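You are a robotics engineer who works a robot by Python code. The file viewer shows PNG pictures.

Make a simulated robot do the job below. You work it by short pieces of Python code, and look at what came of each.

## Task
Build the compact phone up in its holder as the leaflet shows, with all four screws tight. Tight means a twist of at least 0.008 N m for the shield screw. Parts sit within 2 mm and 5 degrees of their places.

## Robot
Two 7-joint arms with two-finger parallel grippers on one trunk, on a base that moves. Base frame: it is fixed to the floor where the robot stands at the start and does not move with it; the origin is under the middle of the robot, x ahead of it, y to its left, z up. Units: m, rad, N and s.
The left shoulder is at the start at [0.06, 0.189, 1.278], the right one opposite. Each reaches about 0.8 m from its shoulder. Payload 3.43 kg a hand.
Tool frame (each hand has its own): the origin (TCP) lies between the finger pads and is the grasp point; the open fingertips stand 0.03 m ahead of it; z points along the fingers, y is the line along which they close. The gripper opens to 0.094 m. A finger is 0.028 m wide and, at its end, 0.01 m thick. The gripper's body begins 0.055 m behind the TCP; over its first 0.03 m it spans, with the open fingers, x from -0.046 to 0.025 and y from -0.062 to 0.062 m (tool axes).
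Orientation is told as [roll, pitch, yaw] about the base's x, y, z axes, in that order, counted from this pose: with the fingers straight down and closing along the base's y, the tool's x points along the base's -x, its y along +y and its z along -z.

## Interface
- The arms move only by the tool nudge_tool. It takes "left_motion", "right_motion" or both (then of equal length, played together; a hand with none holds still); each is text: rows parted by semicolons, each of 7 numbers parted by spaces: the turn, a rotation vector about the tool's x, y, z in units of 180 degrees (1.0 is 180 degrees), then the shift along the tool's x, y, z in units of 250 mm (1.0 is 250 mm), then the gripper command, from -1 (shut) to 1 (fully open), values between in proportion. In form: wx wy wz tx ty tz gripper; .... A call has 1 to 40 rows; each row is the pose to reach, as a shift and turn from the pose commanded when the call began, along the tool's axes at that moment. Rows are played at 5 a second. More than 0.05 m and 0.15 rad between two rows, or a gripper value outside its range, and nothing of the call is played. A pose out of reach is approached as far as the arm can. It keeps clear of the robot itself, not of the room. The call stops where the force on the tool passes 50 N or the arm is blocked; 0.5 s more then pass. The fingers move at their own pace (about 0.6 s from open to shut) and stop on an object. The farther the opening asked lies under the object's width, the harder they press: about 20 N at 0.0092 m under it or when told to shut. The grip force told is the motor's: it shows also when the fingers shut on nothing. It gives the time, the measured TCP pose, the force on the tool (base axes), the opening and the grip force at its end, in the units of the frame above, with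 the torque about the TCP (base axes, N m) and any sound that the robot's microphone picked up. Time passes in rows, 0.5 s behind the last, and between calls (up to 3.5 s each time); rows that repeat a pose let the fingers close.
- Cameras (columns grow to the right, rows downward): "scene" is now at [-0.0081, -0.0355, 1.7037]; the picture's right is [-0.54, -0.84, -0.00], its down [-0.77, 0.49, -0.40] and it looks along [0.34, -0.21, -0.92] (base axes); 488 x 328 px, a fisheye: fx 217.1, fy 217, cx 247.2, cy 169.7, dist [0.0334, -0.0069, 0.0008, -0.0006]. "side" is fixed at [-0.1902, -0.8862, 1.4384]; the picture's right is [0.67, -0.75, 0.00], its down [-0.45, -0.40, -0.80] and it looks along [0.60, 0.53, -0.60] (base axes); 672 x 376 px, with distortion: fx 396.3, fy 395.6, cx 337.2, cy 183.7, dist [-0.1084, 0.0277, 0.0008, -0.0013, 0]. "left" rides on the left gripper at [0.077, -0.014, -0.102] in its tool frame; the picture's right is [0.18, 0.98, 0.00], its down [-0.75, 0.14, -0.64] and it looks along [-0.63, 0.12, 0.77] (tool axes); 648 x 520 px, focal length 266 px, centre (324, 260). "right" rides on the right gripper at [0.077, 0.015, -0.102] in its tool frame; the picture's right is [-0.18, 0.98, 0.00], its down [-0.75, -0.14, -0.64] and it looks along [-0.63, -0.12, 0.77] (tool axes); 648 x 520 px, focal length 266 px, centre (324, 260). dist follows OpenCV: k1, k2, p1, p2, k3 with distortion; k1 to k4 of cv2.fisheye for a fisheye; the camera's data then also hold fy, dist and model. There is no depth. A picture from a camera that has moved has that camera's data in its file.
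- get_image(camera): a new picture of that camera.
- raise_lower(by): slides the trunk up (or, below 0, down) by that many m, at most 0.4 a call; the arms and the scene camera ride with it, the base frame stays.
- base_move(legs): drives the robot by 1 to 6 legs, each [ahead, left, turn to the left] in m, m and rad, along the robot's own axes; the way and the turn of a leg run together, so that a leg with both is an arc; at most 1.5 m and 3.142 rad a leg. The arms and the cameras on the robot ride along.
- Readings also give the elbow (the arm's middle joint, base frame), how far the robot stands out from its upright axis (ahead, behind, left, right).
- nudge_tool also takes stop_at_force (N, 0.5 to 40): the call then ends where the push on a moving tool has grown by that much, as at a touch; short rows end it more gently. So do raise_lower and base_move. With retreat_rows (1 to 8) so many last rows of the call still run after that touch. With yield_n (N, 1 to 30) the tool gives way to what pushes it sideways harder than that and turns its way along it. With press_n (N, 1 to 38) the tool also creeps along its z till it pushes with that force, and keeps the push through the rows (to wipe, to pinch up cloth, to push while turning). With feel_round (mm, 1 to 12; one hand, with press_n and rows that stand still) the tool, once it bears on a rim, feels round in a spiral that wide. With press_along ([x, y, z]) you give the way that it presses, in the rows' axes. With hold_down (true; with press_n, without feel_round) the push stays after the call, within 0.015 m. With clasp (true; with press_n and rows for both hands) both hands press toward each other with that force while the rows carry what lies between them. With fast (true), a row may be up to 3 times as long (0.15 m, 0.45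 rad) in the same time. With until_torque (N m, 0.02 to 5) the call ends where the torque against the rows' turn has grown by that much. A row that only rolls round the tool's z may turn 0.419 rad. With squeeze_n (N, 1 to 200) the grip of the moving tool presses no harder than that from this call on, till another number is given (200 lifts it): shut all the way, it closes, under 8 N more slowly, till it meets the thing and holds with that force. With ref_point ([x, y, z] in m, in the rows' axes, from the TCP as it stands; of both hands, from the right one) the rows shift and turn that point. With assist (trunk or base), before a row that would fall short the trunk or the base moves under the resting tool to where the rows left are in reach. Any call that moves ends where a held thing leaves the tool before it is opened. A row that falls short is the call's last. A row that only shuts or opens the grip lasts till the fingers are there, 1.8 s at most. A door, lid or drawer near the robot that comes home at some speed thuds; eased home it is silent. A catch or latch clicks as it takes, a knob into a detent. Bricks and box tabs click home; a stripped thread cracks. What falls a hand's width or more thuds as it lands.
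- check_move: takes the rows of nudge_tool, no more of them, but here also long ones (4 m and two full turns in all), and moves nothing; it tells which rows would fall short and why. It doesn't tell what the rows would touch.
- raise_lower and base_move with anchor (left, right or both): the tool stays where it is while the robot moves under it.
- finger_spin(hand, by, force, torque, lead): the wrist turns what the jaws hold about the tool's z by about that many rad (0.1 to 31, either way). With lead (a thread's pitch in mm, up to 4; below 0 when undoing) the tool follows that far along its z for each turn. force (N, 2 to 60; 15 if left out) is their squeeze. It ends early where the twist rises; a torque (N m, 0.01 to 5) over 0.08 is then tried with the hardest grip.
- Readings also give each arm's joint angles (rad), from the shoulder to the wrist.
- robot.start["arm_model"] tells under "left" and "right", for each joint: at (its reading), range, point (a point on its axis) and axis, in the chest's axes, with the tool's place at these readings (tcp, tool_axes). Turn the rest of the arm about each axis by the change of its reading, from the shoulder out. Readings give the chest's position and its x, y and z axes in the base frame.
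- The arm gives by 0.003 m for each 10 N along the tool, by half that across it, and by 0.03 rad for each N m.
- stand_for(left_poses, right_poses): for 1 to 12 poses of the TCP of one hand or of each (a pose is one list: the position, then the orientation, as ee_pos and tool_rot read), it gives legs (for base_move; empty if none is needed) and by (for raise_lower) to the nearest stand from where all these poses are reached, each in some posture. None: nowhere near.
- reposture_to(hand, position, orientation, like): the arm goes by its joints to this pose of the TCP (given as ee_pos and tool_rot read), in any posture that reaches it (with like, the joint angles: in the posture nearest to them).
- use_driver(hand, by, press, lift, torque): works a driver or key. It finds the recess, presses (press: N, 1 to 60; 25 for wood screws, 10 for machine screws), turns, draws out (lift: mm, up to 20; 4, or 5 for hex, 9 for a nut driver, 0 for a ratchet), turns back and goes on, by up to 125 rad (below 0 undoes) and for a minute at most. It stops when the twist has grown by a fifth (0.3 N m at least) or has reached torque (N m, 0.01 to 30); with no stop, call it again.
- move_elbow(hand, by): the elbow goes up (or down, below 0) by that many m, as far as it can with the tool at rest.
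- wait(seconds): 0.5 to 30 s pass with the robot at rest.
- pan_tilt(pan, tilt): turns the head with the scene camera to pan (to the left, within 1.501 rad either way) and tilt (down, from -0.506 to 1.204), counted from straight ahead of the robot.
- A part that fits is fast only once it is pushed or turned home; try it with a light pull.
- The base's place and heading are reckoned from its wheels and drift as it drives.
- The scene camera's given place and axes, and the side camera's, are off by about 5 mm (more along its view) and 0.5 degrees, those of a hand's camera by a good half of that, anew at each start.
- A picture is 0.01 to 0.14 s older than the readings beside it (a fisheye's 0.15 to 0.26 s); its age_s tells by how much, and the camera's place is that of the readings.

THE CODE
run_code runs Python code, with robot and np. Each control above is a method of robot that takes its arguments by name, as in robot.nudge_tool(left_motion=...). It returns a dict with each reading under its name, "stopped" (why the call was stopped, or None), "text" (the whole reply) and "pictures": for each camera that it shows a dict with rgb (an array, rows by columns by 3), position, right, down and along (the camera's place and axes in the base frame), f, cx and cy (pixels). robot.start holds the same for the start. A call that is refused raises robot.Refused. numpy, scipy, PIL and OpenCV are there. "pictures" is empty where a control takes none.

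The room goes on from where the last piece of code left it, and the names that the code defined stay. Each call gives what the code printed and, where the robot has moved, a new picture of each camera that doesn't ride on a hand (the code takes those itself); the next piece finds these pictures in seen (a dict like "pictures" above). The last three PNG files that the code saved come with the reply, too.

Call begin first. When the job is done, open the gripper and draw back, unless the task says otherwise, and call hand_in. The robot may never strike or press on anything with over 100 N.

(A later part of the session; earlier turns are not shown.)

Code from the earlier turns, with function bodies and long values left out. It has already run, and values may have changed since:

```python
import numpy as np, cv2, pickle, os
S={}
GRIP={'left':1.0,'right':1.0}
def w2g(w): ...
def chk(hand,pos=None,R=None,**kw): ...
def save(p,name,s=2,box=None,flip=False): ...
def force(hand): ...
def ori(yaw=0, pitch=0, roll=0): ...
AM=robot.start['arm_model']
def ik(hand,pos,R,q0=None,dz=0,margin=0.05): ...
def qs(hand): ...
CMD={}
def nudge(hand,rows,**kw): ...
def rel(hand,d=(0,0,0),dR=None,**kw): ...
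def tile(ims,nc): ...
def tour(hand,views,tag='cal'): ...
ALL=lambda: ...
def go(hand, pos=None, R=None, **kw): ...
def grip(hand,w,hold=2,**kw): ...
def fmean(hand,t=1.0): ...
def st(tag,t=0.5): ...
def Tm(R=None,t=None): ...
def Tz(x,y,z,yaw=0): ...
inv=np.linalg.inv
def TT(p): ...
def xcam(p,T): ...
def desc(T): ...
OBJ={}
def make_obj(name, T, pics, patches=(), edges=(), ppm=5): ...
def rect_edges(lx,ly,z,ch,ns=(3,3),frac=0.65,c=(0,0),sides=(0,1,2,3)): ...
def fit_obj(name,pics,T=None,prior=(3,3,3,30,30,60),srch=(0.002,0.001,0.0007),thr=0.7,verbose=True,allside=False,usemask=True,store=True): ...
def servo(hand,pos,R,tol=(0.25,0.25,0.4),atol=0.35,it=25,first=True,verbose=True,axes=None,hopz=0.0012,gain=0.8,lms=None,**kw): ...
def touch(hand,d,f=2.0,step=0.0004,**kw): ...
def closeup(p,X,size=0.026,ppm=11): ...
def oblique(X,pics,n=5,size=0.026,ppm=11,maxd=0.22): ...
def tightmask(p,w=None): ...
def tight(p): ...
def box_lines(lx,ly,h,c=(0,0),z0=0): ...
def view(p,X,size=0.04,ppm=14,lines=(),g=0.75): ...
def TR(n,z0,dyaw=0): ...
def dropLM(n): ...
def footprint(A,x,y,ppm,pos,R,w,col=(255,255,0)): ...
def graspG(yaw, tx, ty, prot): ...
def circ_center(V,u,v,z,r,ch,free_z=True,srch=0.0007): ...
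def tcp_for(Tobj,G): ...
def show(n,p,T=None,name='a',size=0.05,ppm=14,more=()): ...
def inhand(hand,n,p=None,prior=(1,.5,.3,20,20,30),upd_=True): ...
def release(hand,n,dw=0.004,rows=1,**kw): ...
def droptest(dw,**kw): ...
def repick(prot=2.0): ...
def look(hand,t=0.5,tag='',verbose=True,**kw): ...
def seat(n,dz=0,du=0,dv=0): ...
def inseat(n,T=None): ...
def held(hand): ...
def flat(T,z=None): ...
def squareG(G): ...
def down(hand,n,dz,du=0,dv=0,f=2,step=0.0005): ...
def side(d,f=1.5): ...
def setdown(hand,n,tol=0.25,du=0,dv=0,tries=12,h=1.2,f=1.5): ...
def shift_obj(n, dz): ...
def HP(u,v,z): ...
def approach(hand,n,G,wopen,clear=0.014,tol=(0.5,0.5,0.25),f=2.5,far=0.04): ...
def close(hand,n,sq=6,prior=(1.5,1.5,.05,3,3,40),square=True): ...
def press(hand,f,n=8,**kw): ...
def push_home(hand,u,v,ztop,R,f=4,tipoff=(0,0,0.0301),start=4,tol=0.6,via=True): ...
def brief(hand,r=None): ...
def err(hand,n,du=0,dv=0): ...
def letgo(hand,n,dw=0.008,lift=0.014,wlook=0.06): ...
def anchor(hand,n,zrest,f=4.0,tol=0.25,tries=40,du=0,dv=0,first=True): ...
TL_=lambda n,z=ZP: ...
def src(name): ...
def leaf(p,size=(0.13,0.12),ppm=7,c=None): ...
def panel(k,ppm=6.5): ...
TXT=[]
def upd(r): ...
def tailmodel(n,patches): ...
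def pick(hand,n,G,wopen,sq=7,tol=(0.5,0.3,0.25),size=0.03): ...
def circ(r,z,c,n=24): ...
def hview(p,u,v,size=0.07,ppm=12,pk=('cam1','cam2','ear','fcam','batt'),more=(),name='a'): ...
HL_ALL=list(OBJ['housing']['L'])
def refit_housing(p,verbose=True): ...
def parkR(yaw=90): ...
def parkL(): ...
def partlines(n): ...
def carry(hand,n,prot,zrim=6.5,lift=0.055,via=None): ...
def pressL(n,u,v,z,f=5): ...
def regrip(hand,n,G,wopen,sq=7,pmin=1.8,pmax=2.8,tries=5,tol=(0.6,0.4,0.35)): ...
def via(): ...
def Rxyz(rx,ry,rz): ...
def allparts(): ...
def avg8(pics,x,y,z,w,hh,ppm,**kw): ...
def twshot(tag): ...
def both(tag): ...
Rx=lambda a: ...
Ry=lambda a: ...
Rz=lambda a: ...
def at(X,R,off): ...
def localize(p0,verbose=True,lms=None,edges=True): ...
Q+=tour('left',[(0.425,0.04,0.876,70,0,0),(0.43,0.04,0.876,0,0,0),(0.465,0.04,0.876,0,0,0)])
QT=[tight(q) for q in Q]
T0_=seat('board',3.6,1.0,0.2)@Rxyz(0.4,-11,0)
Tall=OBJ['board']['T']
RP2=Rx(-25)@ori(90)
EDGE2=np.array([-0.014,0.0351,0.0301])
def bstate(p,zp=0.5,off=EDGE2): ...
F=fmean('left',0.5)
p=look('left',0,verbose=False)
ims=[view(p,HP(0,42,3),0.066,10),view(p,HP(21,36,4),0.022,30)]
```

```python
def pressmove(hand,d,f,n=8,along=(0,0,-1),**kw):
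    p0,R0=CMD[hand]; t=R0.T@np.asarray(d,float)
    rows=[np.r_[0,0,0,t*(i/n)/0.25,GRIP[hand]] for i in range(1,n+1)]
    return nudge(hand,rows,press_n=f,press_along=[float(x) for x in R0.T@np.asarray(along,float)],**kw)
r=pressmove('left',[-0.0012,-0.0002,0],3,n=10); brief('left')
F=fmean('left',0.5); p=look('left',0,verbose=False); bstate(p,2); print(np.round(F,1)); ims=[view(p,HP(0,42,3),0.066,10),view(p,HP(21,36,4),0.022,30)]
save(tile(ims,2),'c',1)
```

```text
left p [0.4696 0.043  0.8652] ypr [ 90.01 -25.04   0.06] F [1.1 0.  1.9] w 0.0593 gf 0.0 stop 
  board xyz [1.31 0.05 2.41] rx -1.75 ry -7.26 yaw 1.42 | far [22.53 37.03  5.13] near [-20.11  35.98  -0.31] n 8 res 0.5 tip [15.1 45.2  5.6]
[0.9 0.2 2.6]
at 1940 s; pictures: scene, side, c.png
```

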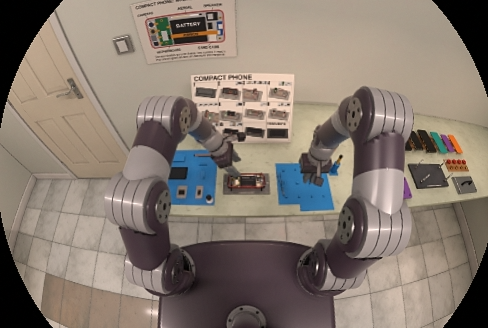

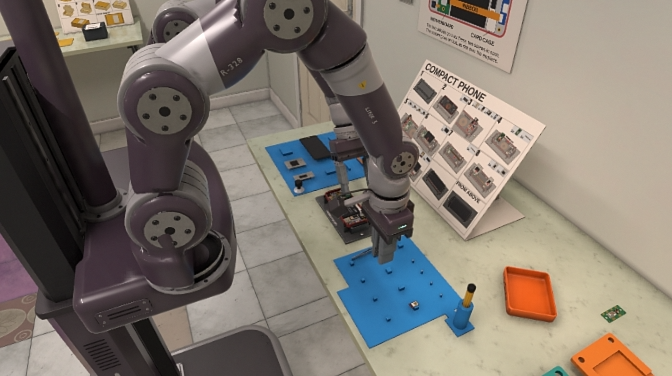

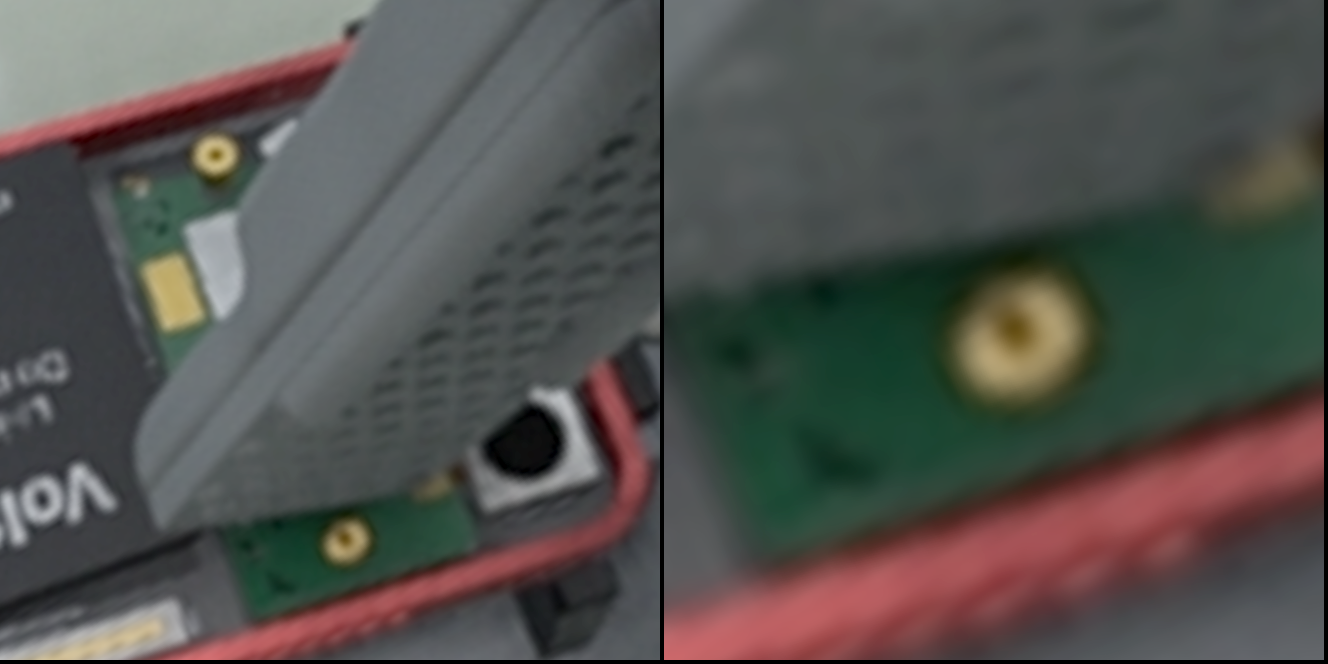

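```python
r=pressmove('left',[0,0,0],5,n=4); brief('left')
r=pressmove('left',[-0.0014,-0.0003,0],5,n=8); brief('left')
F=fmean('left',0.5); p=look('left',0,verbose=False); bstate(p,2); print(np.round(F,1)); ims=[view(p,HP(0,42,3),0.066,10),view(p,HP(21,36,4),0.022,30)]
save(tile(ims,2),'c',1)
```

```text
left p [0.4697 0.043  0.865 ] ypr [ 90.13 -25.04   0.11] F [0.9 0.5 5. ] w 0.0597 gf 0.1 stop 
left p [0.4665 0.0429 0.8652] ypr [ 90.01 -25.04  -0.11] F [ 1.3 -0.5  4. ] w 0.0595 gf 0.1 stop 
  board xyz [ 1.19 -0.08  2.48] rx -1.24 ry -7.51 yaw 1.02 | far [22.4  36.75  5.29] near [-20.22  35.99  -0.33] n 6 res 0.1 tip [14.2 44.9  5.4]
[1.2 0.5 4.3]
at 1943 s; pictures: scene, side, c.png
```

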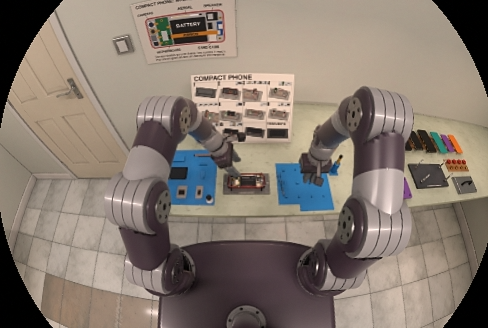

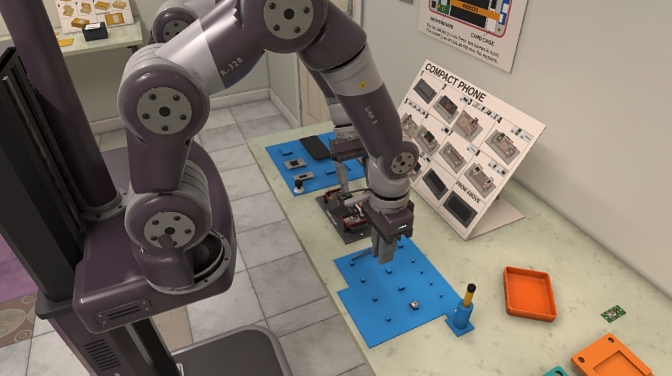

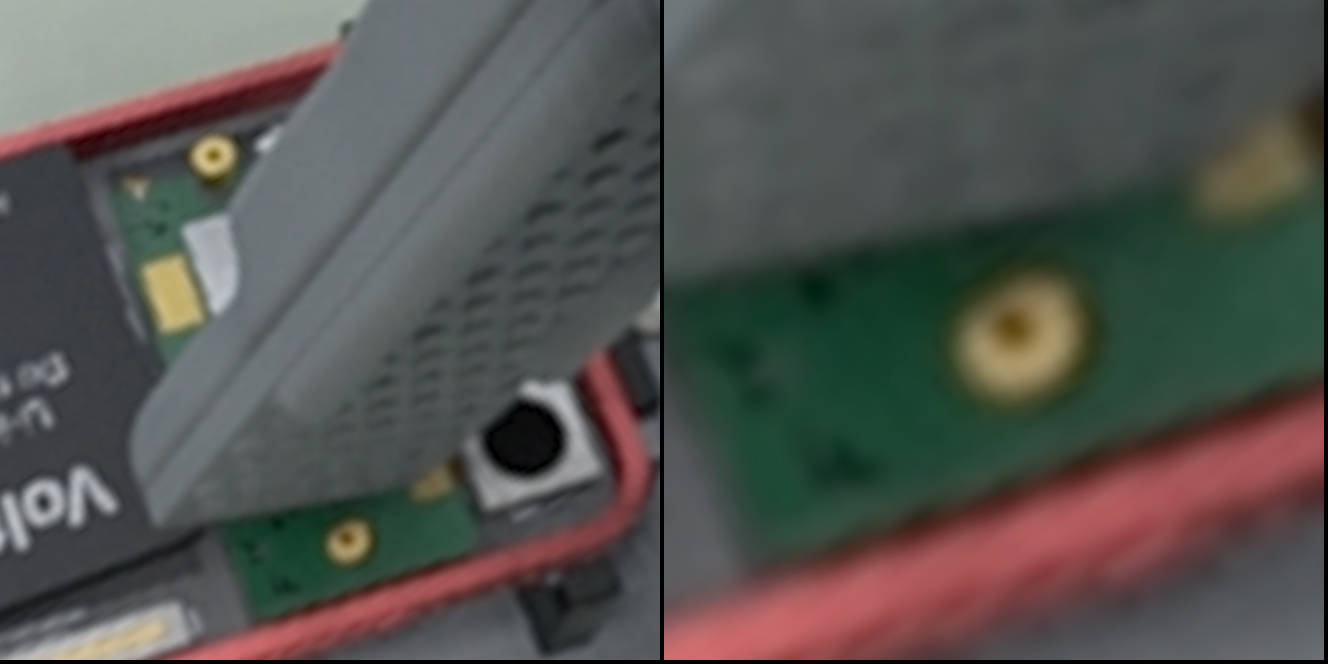

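```python
rel('left',[0,0,0.006],step=0.0006,quiet=True); rel('left',[0,0,0.016],step=0.005,quiet=True)
R90=ori(90); PAD=np.array([0,-0.032,0.0301])
go('left',at(HP(30,37,22),R90,PAD),R90,grip=w2g(0.064),quiet=True)
OBJ['board']['T']=Tall.copy()
p=servo('left',at(HP(30,37,12),R90,PAD),R90,tol=(0.6,0.8,0.8),hopz=0)
PAD[1]=-S['left_gripper_width']/2
bstate(p,0.5,PAD); save(view(p,HP(0,42,3),0.07,13,[(OBJ['board']['T'],partlines('board'),(0,255,0))]),'c',1)
```

```text
servo left it 1 ok err mm [ 0.12 -0.44 -0.04] deg [-0.22  0.15  0.11] sd [0.04 0.04 0.03] id 1332 F [ 0.1 -0.5 -0.6]
  board xyz [ 1.07 -0.22  3.86] rx -0.39 ry -11.36 yaw 0.87 | far [22.05 36.56  8.1 ] near [-20.1   35.91  -0.37] n 29 res 0.5 tip [30.  36.4 11.9]
at 1950 s; pictures: scene, side, c.png
```

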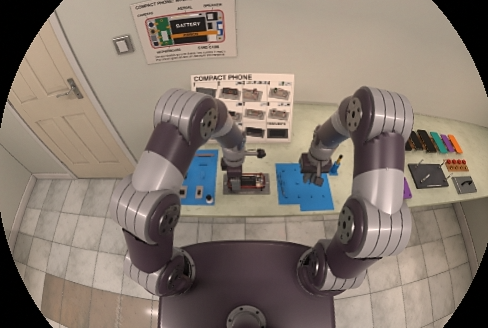

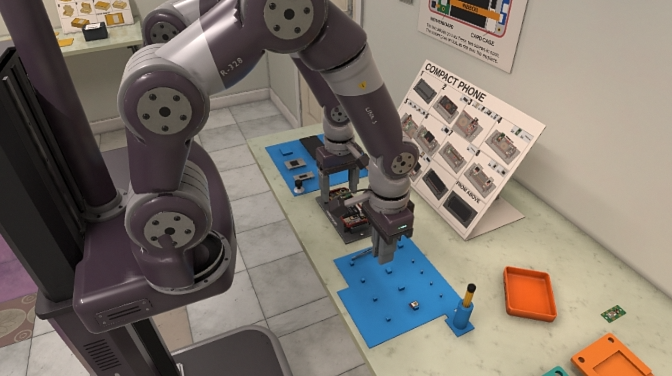

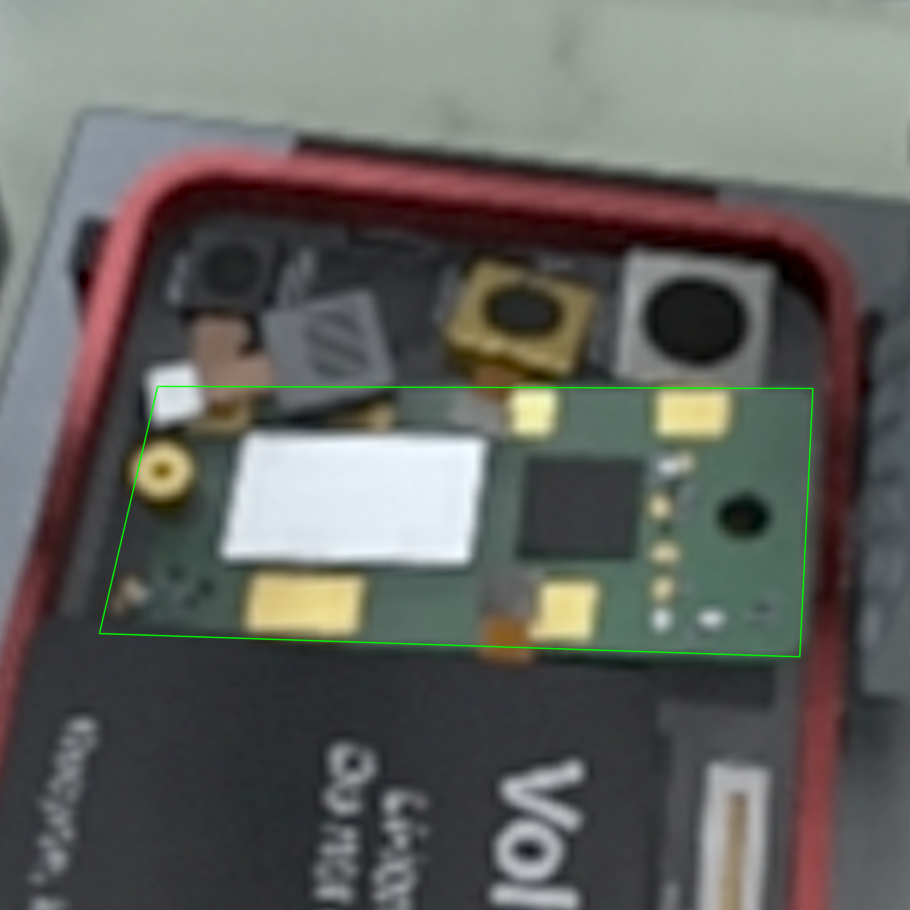

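```python
go('left',at(HP(29,36.6,7.9),R90,PAD),R90,step=0.001,stop_at_force=2,quiet=True,ok=True)
p=servo('left',at(HP(28.2,36.6,7.5),R90,PAD),R90,tol=(0.7,0.8,0.45),first=False); bstate(p,0.5,PAD)
r=go('left',at(HP(24.6,36.6,7.5),R90,PAD),R90,step=0.0004,stop_at_force=6,quiet=True,ok=True)
F=fmean('left',0.5); p=look('left',0,verbose=False); bstate(p,1,PAD); print(np.round(F,1))
save(view(p,HP(0,42,3),0.07,13,[(OBJ['board']['T'],partlines('board'),(0,255,0))]),'c',1)
```

```text
servo left it 2 ok err mm [-0.25  0.2  -0.09] deg [ 0.3  -0.35  0.08] sd [0.04 0.03 0.03] id 1335 F [-0.2  0.6 -0.6]
  board xyz [ 1.04 -0.17  3.73] rx -0.43 ry -11.35 yaw 0.90 | far [22.02 36.61  7.96] near [-20.14  35.95  -0.5 ] n 28 res 0.7 tip [28.1 37.   7.6]
  board xyz [ 0.15 -0.46  2.4 ] rx 4.66 ry -1.01 yaw -0.49 | far [21.55 35.81  2.78] near [-21.45  36.18   2.02] n 24 res 0.6 tip [25.6 36.4  7.3]
[-0.1 -0.  -0.1]
at 1956 s; pictures: scene, side, c.png
```

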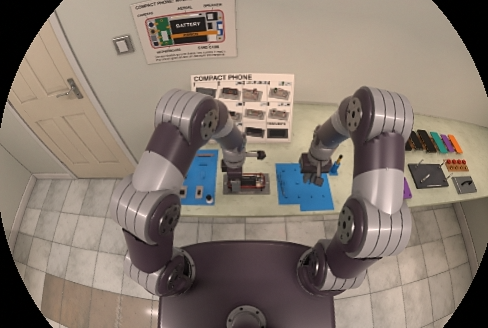

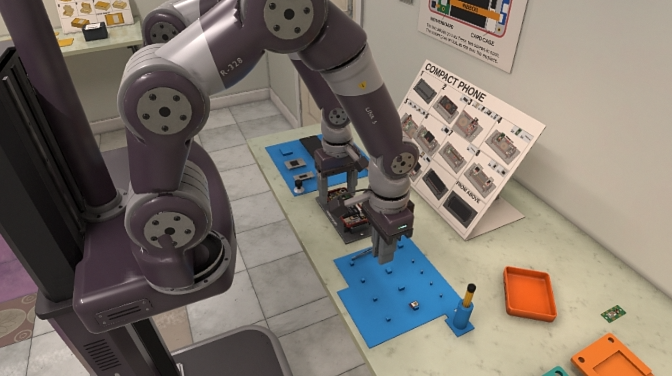

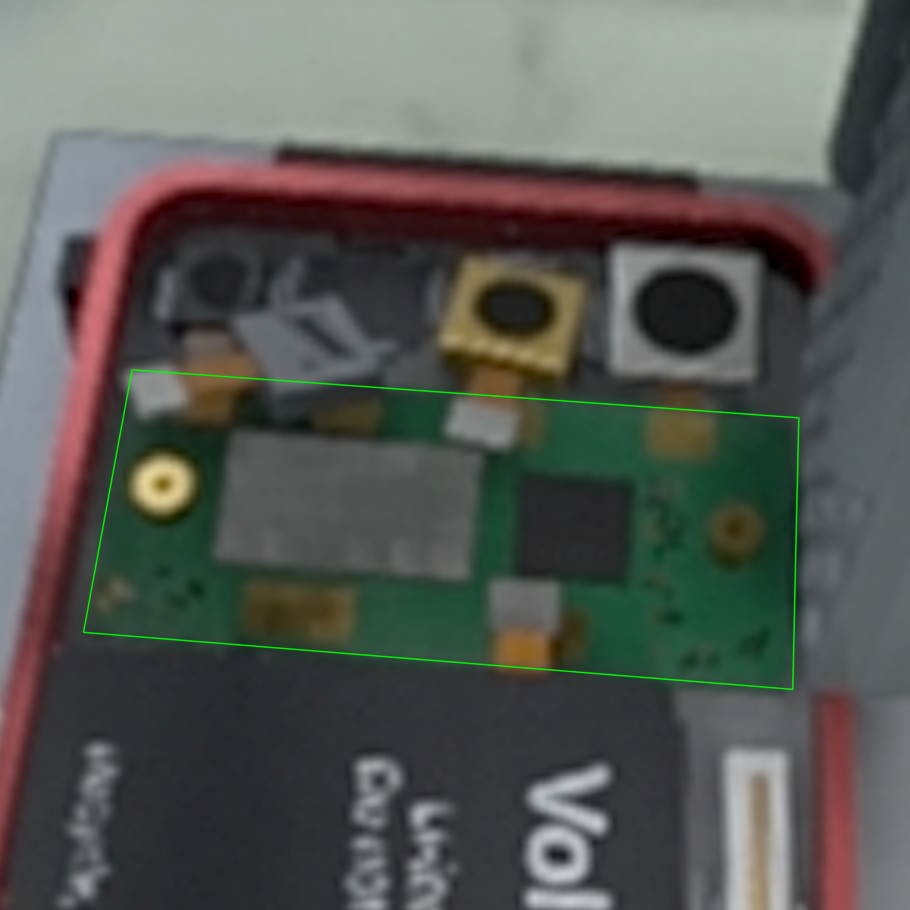

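```python
rel('left',[0.002,0,0.012],step=0.003,quiet=True); grip('left',0.09,hold=0)
Q=tour('left',[(0.41,0.045,0.872,90,0,0),(0.41,0.085,0.872,90,0,0),(0.42,0.045,0.872,0,0,0),(0.46,0.05,0.872,0,0,0),(0.415,0.04,0.872,-90,0,0),(0.415,0.01,0.872,-90,0,0)])
save(tile([view(q,HP(0,44,2),0.066,10) for q in Q],3),'c',1)
print([(t,[l for l in x.split('\n') if 'heard' in l]) for t,x in TXT[-60:] if 'heard' in x])
```

```text
left p [0.4147 0.035  0.8741] ypr [89.78 -0.06  0.29] F [-0.1  0.1 -0.5] w 0.0897 gf 0.1 stop 
  loc left 1337 n 107 med 0.12 d [0.33 0.42 0.28 1.58 0.23 0.47] sd [0.04 0.04 0.04] tcp [409.36  45.44 871.65] [89.8  -0.14  0.27]
  loc left 1338 n 100 med 0.11 d [-1.25  1.43  0.13  0.25  0.16  0.49] sd [0.05 0.04 0.04] tcp [409.78  84.67 871.94] [89.81  0.21 -0.23]
  loc left 1339 n 122 med 0.10 d [-0.42  1.21  0.18  0.35 -0.58  0.05] sd [0.03 0.03 0.02] tcp [419.6   45.14 873.16] [ 0.22 -0.06 -0.02]
  loc left 1340 n 99 med 0.11 d [0.36 0.5  0.35 0.7  0.07 1.01] sd [0.04 0.04 0.03] tcp [459.22  50.43 872.6 ] [-0.28  0.16  0.06]
  loc left 1341 n 84 med 0.14 d [-0.75 -0.32 -0.22 -0.27  0.28  1.19] sd [0.05 0.05 0.04] tcp [417.25  39.33 871.25] [-89.92   0.25  -0.21]
  loc left 1342 n 96 med 0.12 d [-0.7  -0.84 -0.62 -0.15 -0.45 -0.18] sd [0.04 0.05 0.04] tcp [414.26  11.39 871.82] [-89.88  -0.3   -0.21]
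[]
at 1971 s; pictures: scene, side, c.png
```

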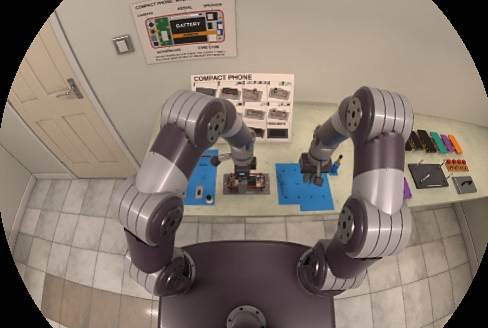

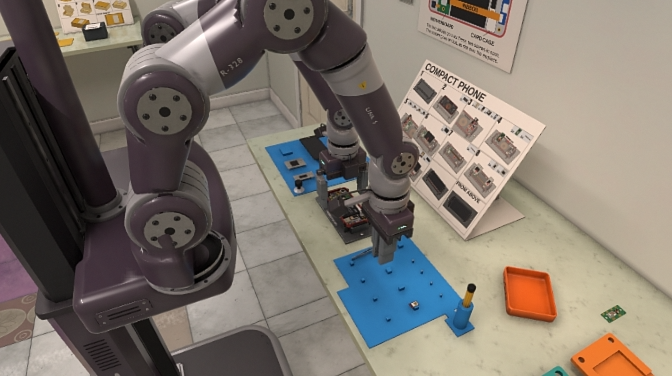

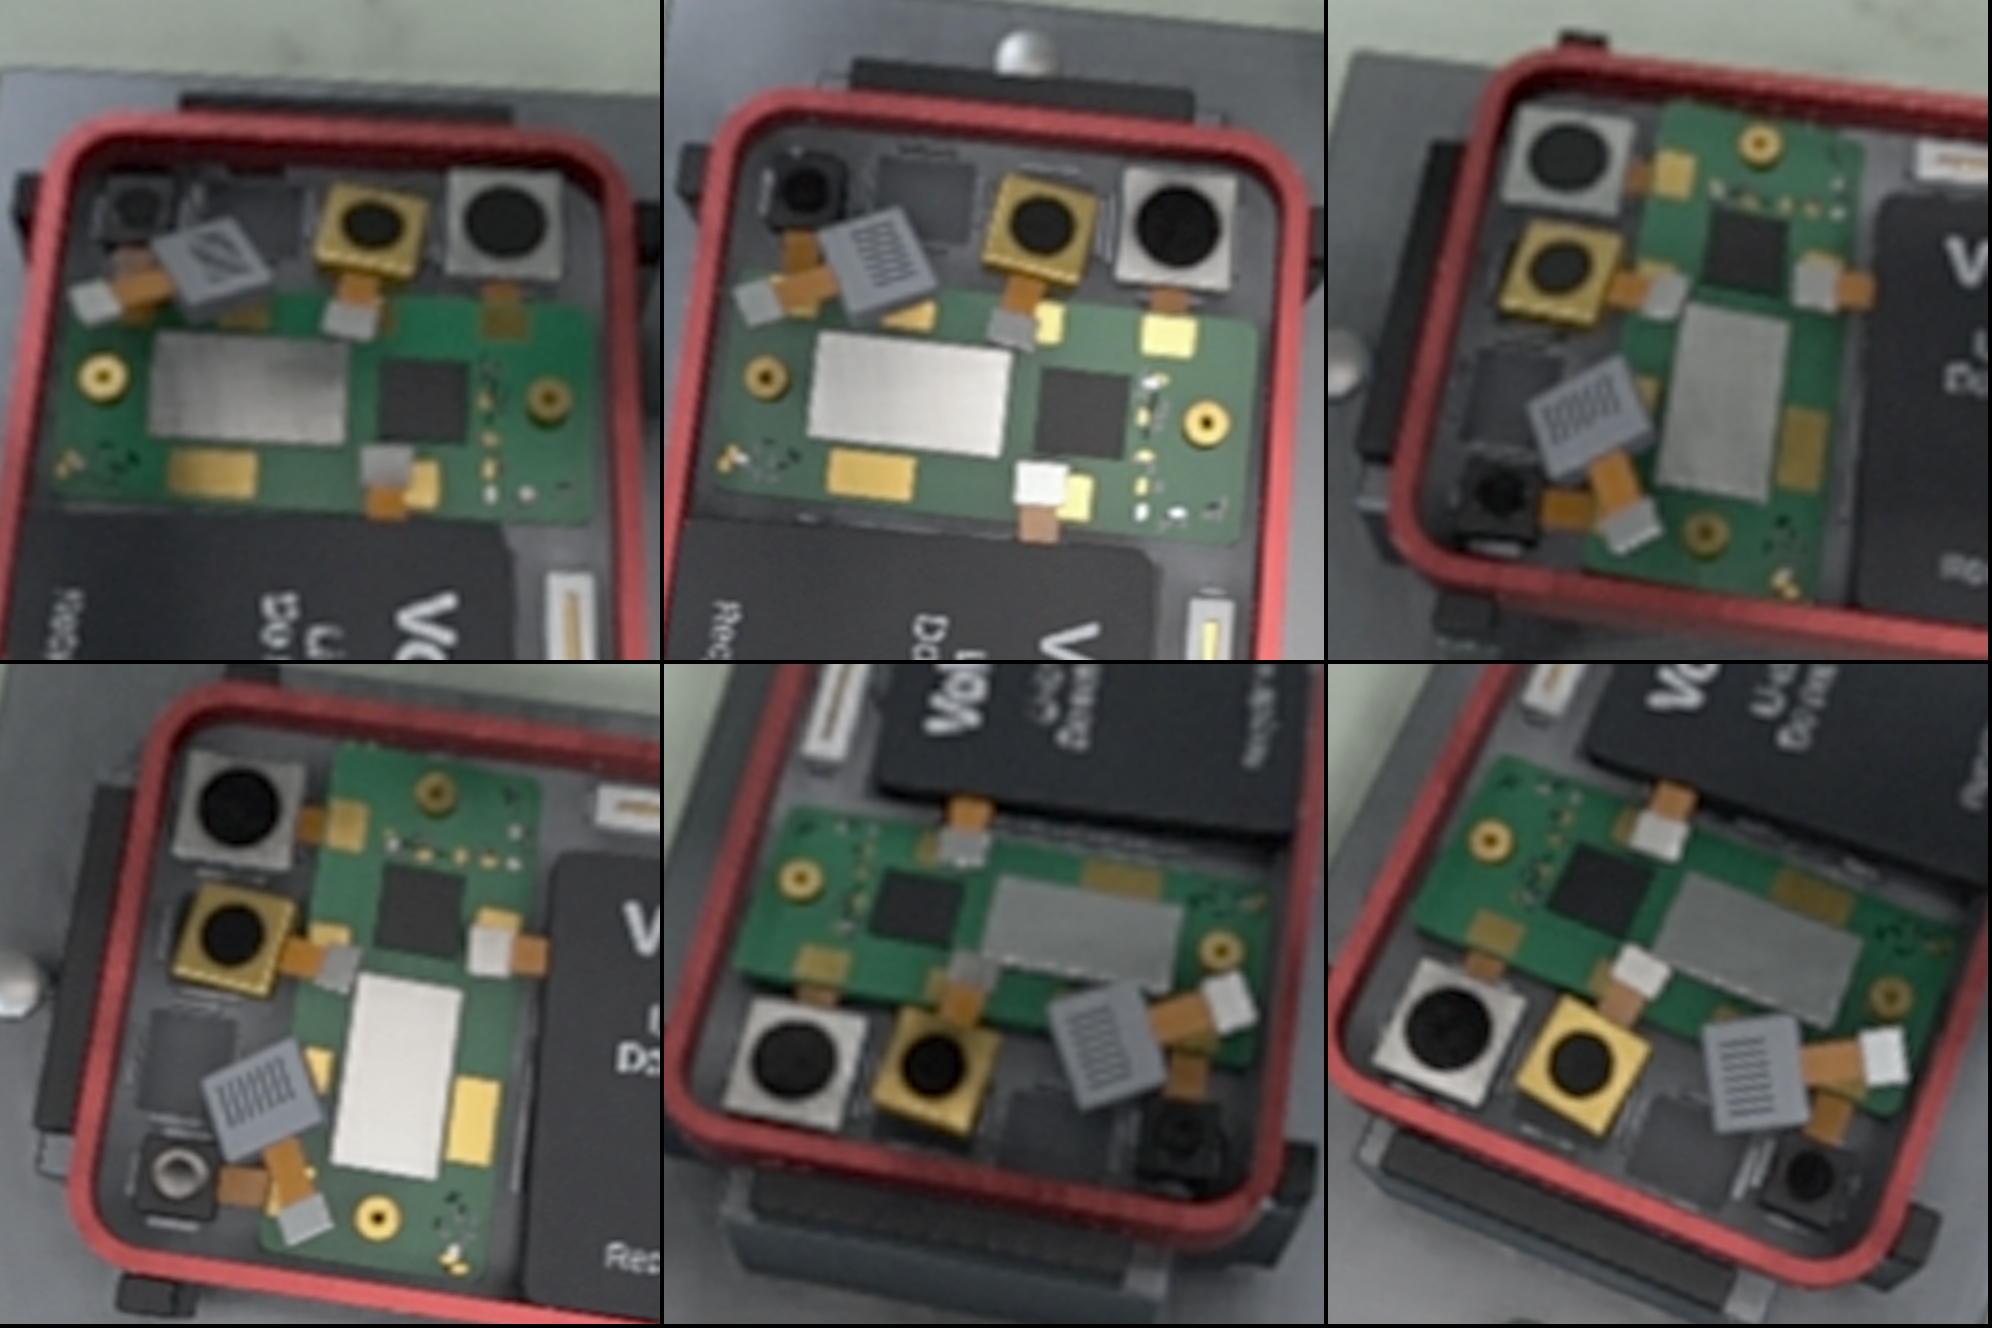

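```python
OBJ['housing']['L']=HL_ALL[:4]*3
for q in Q: refit_housing(q)
QT=[tight(q) for q in Q]
fit_obj('board',QT,seat('board',1.4)@Rxyz(6,0,0),prior=(2,2,2,80,80,60),srch=(0.002,0.0015,0.001,0.0007),thr=0.6); print('board',inseat('board'))
fit_obj('batt',QT,seat('batt',2,-1,1)@Rxyz(3,0,3),prior=(2,2,2,50,50,50),srch=(0.003,0.0015,0.001)); print('batt',inseat('batt'))
Th=OBJ['housing']['T']
fit_obj('cam2',QT,Th@Tz(0.0032,0.0545,0.0015,-8)@Rxyz(-10,0,0),prior=(2,2,2,150,150,200),srch=(0.002,0.0015,0.001,0.0007),thr=0.5); print('cam2',inseat('cam2'))
fit_obj('ear',QT,Th@Tz(-0.0125,0.0500,0.002,-66)@Rxyz(0,0,0),prior=(2,2,2,200,200,200),srch=(0.002,0.0015,0.001,0.0007),thr=0.5); print('ear',desc(inv(Th)@OBJ['ear']['T']))
for n in('cam1','fcam'): OBJ[n]['T']=seat(n)
save(tile([view(q,HP(0,45,2),0.066,11,allparts()) for q in (Q[0],Q[2],Q[3],Q[4])],2),'c',1)
```

```text
housing xyz [418.55  -1.33 825.8 ] rx 0.00 ry 0.00 yaw 0.01 n 16
  housing xyz [418.52  -1.38 825.8 ] rx 0.00 ry 0.00 yaw -0.02 n 15
  housing xyz [418.67  -1.42 825.8 ] rx 0.00 ry 0.00 yaw -0.02 n 27
  housing xyz [418.56  -1.49 825.8 ] rx 0.00 ry 0.00 yaw -0.02 n 29
  housing xyz [418.63  -1.48 825.8 ] rx 0.00 ry 0.00 yaw 0.03 n 16
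  housing xyz [418.57  -1.5  825.8 ] rx 0.00 ry 0.00 yaw 0.01 n 22
  obj board xyz [418.49  35.07 827.39] rx 6.95 ry 0.11 yaw -0.30 | n 165 pat 12 res 0.6 sd [0.01 0.01 0.04 5.79 2.58 0.84]
board xyz [0.02 0.12 1.59] rx 6.95 ry 0.11 yaw -0.31
  obj batt xyz [414.45  -7.83 827.53] rx 1.80 ry 1.23 yaw 2.12 | n 109 pat 38 res 0.8 sd [0.01 0.02 0.04 2.08 2.43 0.69]
batt xyz [-0.54  0.2   1.73] rx 1.80 ry 1.23 yaw 2.11
  obj cam2 xyz [422.23  52.36 827.33] rx -11.06 ry -2.35 yaw -8.69 | n 82 pat 6 res 0.9 sd [ 0.07  0.03  0.06  8.43 21.47  4.62]
cam2 xyz [-0.26 -2.09  1.53] rx -11.06 ry -2.35 yaw -8.69
  obj ear xyz [406.43  46.77 829.35] rx -11.61 ry -16.56 yaw -58.74 | n 88 pat 6 res 1.2 sd [ 0.04  0.03  0.07  7.82 14.94  3.21]
ear xyz [-12.14  48.27   3.55] rx -11.61 ry -16.56 yaw -58.75
at 1971 s; pictures: c.png
```

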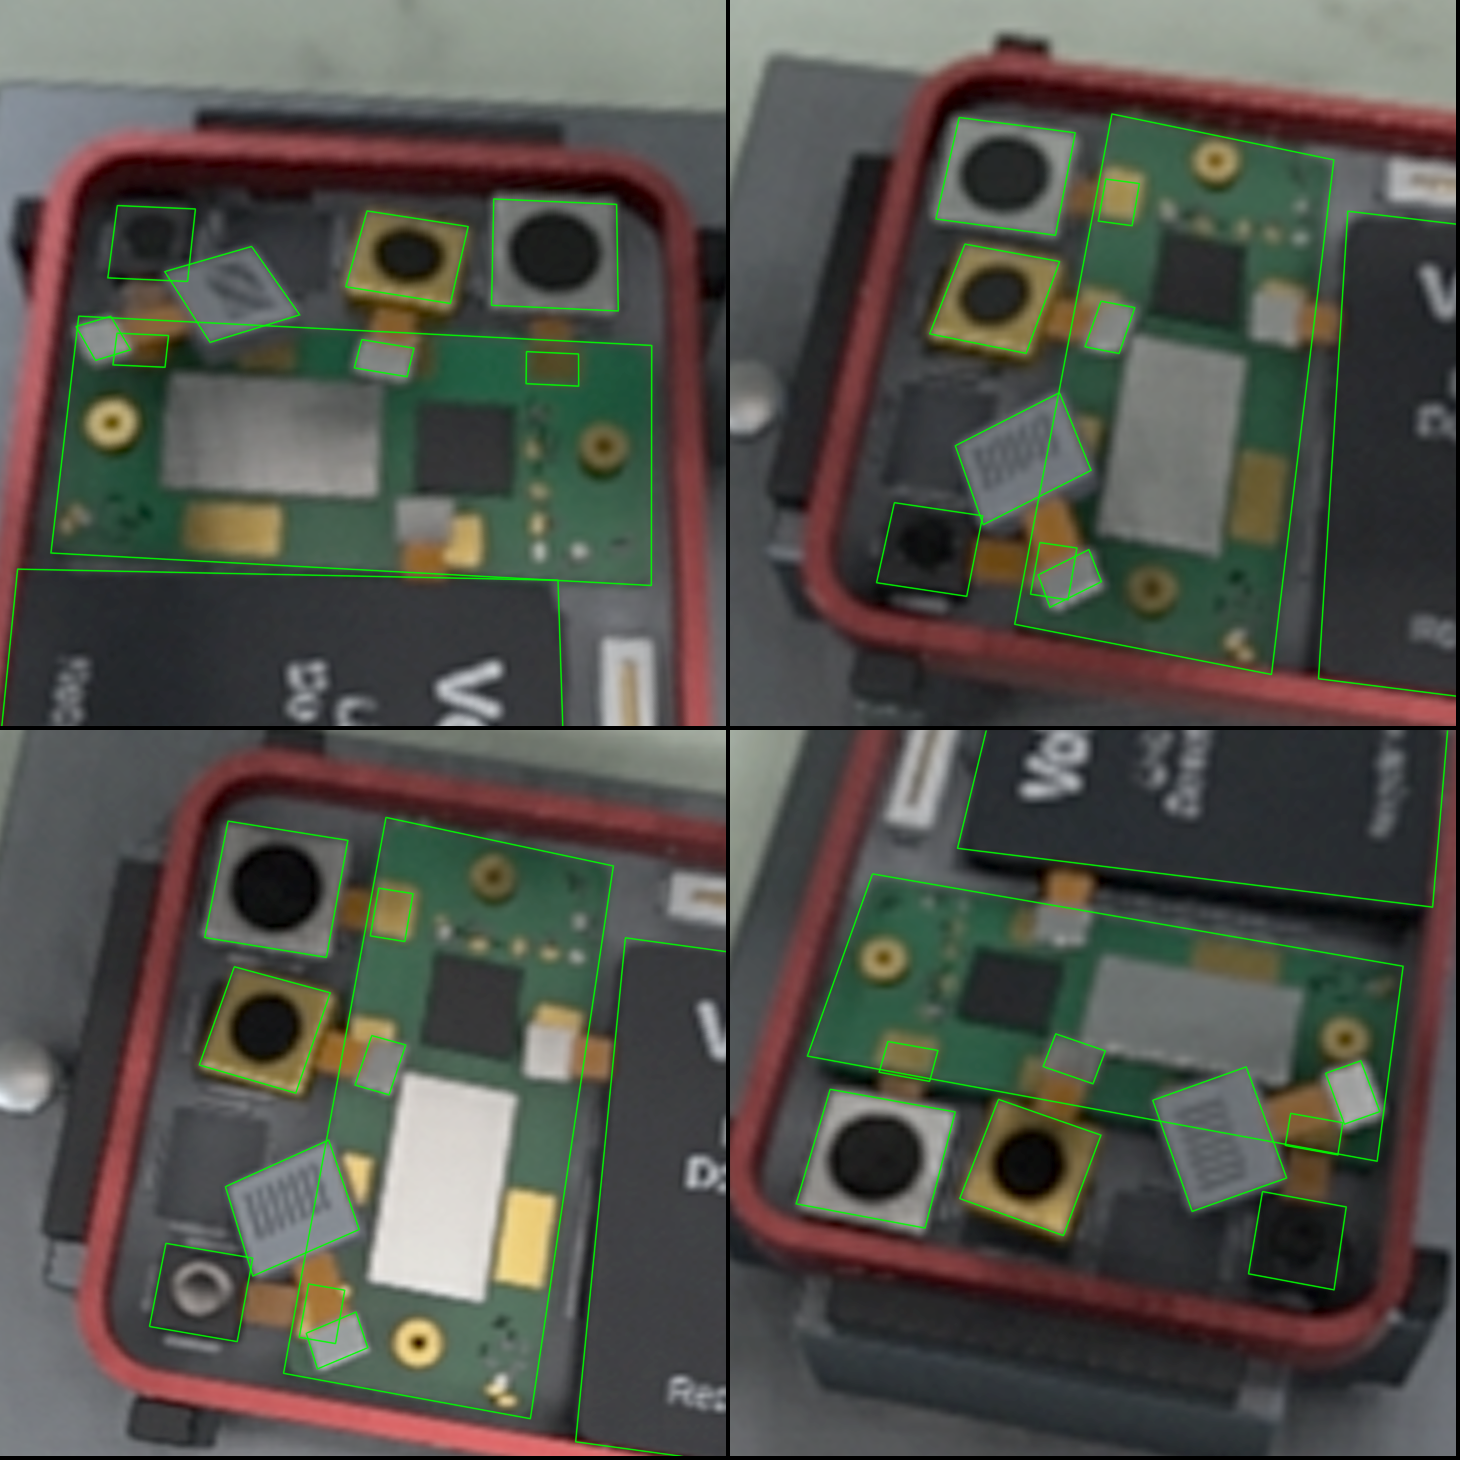

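```python
rel('left',[0,0,0.05],quiet=True); go('left',[0.42,0.12,0.93],ori(-45),quiet=True); parkL()
def RT(az,th):
    # hand pointing along azimuth az (deg), th degrees up from straight down, camera on top
    return Rz(az)@Ry(-th)@ori(0)@np.eye(3) if False else Rz(az)@Ry(-th)@ori(180)
R=RT(90,80); print(np.round(R,2))
TIPW=np.array([-0.085,0,0.026])
rng=np.random.default_rng(0)
def bestik(hand,pos,R,n=25,dz=0):
    rg=np.array(AM[hand]['range']); out=[]
    for k in range(n):
        q,e,a=ik(hand,pos,R,rng.uniform(rg[:,0],rg[:,1]) if k else None,dz=dz,margin=0.08)
        if e<1 and a<0.5: out.append((min((q-rg[:,0]).min(),(rg[:,1]-q).min()),q))
    out.sort(key=lambda x:-x[0]); return out
for az,th,uv in ((90,90,(17,45)),(90,75,(17,45)),(90,60,(17,45)),(90,75,(-20,45)),(31,75,(-22,42)),(31,55,(-22,42)),(40,60,(-22,42)),(45,75,(-22,42))):
    R=RT(az,th); pos=at(HP(uv[0],uv[1],2),R,TIPW); o=bestik('right',pos,R,12)
    print(az,th,np.round(pos,3),len(o),[(round(m,2),np.round(q,2)) for m,q in o[:1]])
print(qs('right'),S['chest position'] if 'chest position' in S else [k for k in S if 'chest' in k])
```

```text
[[ 0.    1.    0.  ]
 [ 0.17 -0.    0.98]
 [ 0.98 -0.   -0.17]]
90 90 [0.436 0.018 0.913] 3 [(np.float64(0.23), array([ 0.  ,  0.69,  1.11,  0.97, -1.57, -1.57, -2.78]))]
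90 75 [0.436 0.04  0.917] 4 [(np.float64(0.37), array([-0.08,  0.43,  1.26,  0.96, -1.63, -1.31, -2.63]))]
90 60 [0.436 0.063 0.914] 2 [(np.float64(0.22), array([-0.19,  0.22,  1.43,  0.82, -1.78, -1.06, -2.37]))]
90 75 [0.399 0.04  0.917] 2 [(np.float64(0.27), array([-0.09,  0.31,  1.33,  1.1 , -1.6 , -1.3 , -2.73]))]
31 75 [0.394 0.039 0.917] 0 []
31 55 [0.42  0.055 0.912] 0 []
40 60 [0.412 0.053 0.914] 0 []
45 75 [0.394 0.038 0.917] 0 []
[ 0.098  0.206  0.611  1.841  0.002  0.48  -0.105] [-0.0239, -0.2504, 1.1006]
at 1977 s; pictures: scene, side
```

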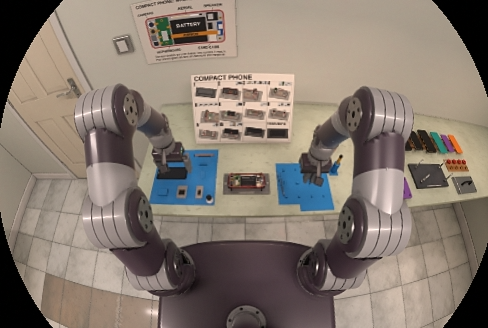

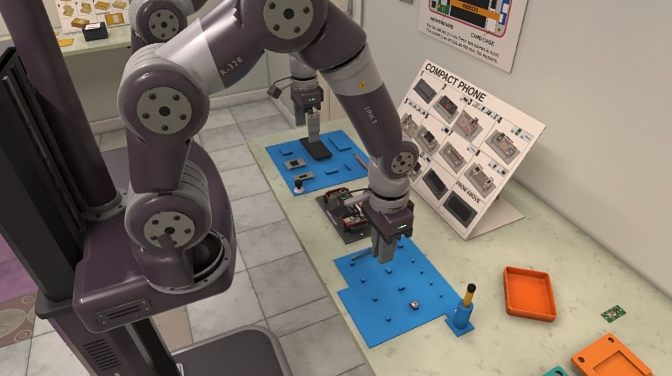

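```python
go('right',[0.3945,-0.1389,0.87],ori(6.4),grip=w2g(0.014),quiet=True)
p=servo('right',[0.3945,-0.1389,0.848],ori(6.4),tol=(0.7,0.5,1))
go('left',[0.49,0.10,0.92],ori(0),grip=w2g(0.02),quiet=True); go('left',[0.50,0.005,0.885],ori(0),quiet=True)
go('right',[0.3945,-0.1389,0.8347],ori(6.4),step=0.0012,stop_at_force=2,quiet=True)
p=servo('right',[0.3945,-0.1389,0.8343],ori(6.4),tol=(0.6,0.4,0.4),first=False)
ims=[]; rims=[]
grip('right',0,hold=4,squeeze_n=200)
rel('right',[0,0,0.004],step=0.001,quiet=True); both('up4')
grip('right',0.0048,hold=5); both('4.8')
grip('right',0,hold=4); both('shut')
save(tile(ims,5),'a',1); save(tile(rims,4),'b',1)
```

```text
servo right it 3 ok err mm [-0.45 -0.43 -0.2 ] deg [0.21 0.04 0.14] sd [0.03 0.06 0.04] id 1346 F [-0.2 -0.6  0.1]
  servo right it 5 ok err mm [0.13 0.37 0.02] deg [-0.21  0.18  0.15] sd [0.03 0.05 0.04] id 1352 F [ 0.2 -0.1 -0.3]
  >> heard: click
right p [ 0.3933 -0.139   0.8336] ypr [ 6.59  0.34 -0.11] F [-0.1  0.4  0.4] w 0.0011 gf 20.0 stop 
up4 w1.1 f20.3
    [ 393.2 -138.8  838.3]
right p [ 0.394  -0.1395  0.8385] ypr [ 6.59  0.23 -0.11] F [-0.4  0.1 -0.1] w 0.005 gf 1.0 stop 
4.8 w5.0 f1.0
    [ 393.1 -139.   838.3]
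  >> heard: click
right p [ 0.3939 -0.1388  0.8386] ypr [ 6.59  0.23 -0.11] F [ 0.9 -0.6  1.1] w 0.0013 gf 20.2 stop 
shut w1.3 f20.2
    [ 393.  -138.4  838.4]
at 1998 s; pictures: scene, side, a.png, b.png
```

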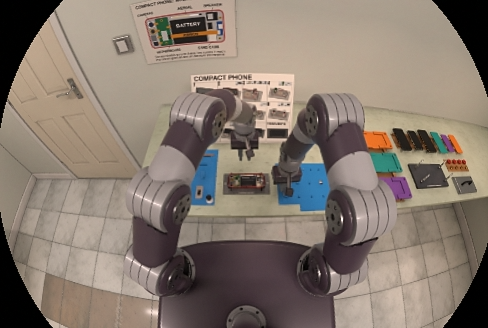

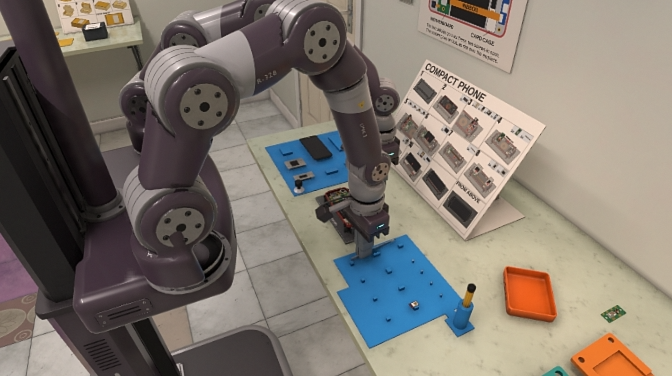

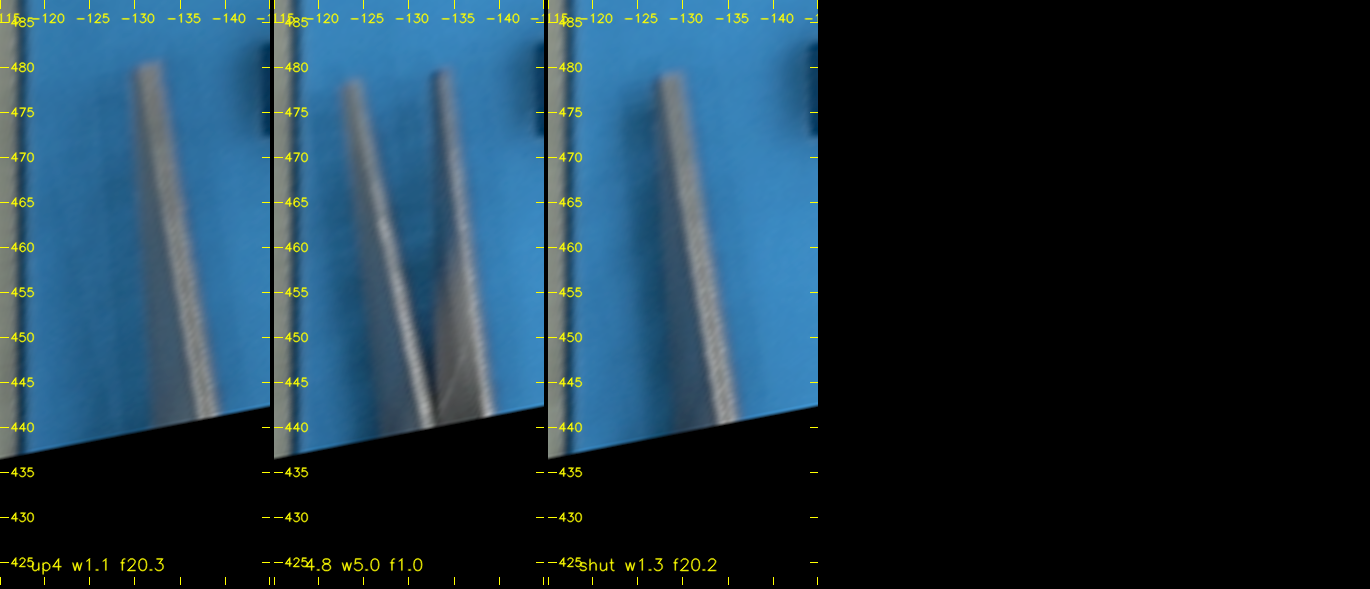

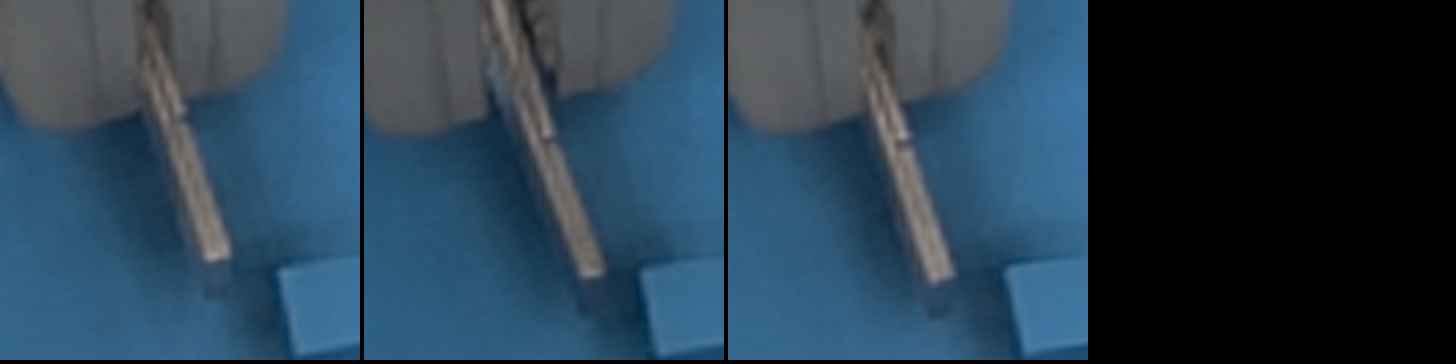

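```python
def tw_regrip(w=0):
    grip('right',0.012,hold=3); go('right',[0.3945,-0.1389,0.8345],ori(6.4),step=0.001,quiet=True)
    servo('right',[0.3945,-0.1389,0.8343],ori(6.4),tol=(0.7,0.5,0.45),first=False,verbose=False); grip('right',w,hold=4,squeeze_n=200)
def ramp(hand,w0,w1,n=20):
    r=nudge(hand,[np.r_[np.zeros(6),w2g(w0+(w1-w0)*i/n)] for i in range(1,n+1)]); brief(hand); return r
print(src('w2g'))
ims=[]; rims=[]
tw_regrip(); rel('right',[0,0,0.004],step=0.001,quiet=True); both('up4')
t=S['time']; ramp('right',0,0.0042,20); print(S['time']-t); both('ramp')
grip('right',0,hold=4); both('shut')
save(tile(ims,5),'a',1); save(tile(rims,4),'b',1)
```

```text
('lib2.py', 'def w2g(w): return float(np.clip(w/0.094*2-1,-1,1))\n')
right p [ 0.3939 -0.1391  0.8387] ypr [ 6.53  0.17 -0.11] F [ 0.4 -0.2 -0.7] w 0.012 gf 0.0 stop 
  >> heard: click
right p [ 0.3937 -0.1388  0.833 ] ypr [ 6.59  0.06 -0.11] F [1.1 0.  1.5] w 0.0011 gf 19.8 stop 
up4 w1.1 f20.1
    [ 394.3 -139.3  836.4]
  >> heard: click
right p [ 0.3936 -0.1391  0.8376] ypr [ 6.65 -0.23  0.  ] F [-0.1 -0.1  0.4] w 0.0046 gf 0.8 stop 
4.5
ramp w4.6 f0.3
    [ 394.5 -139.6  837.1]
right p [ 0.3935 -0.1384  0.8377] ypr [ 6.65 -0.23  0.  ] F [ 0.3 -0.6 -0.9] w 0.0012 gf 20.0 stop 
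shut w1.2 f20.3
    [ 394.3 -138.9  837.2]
at 2013 s; pictures: scene, side, a.png, b.png
```

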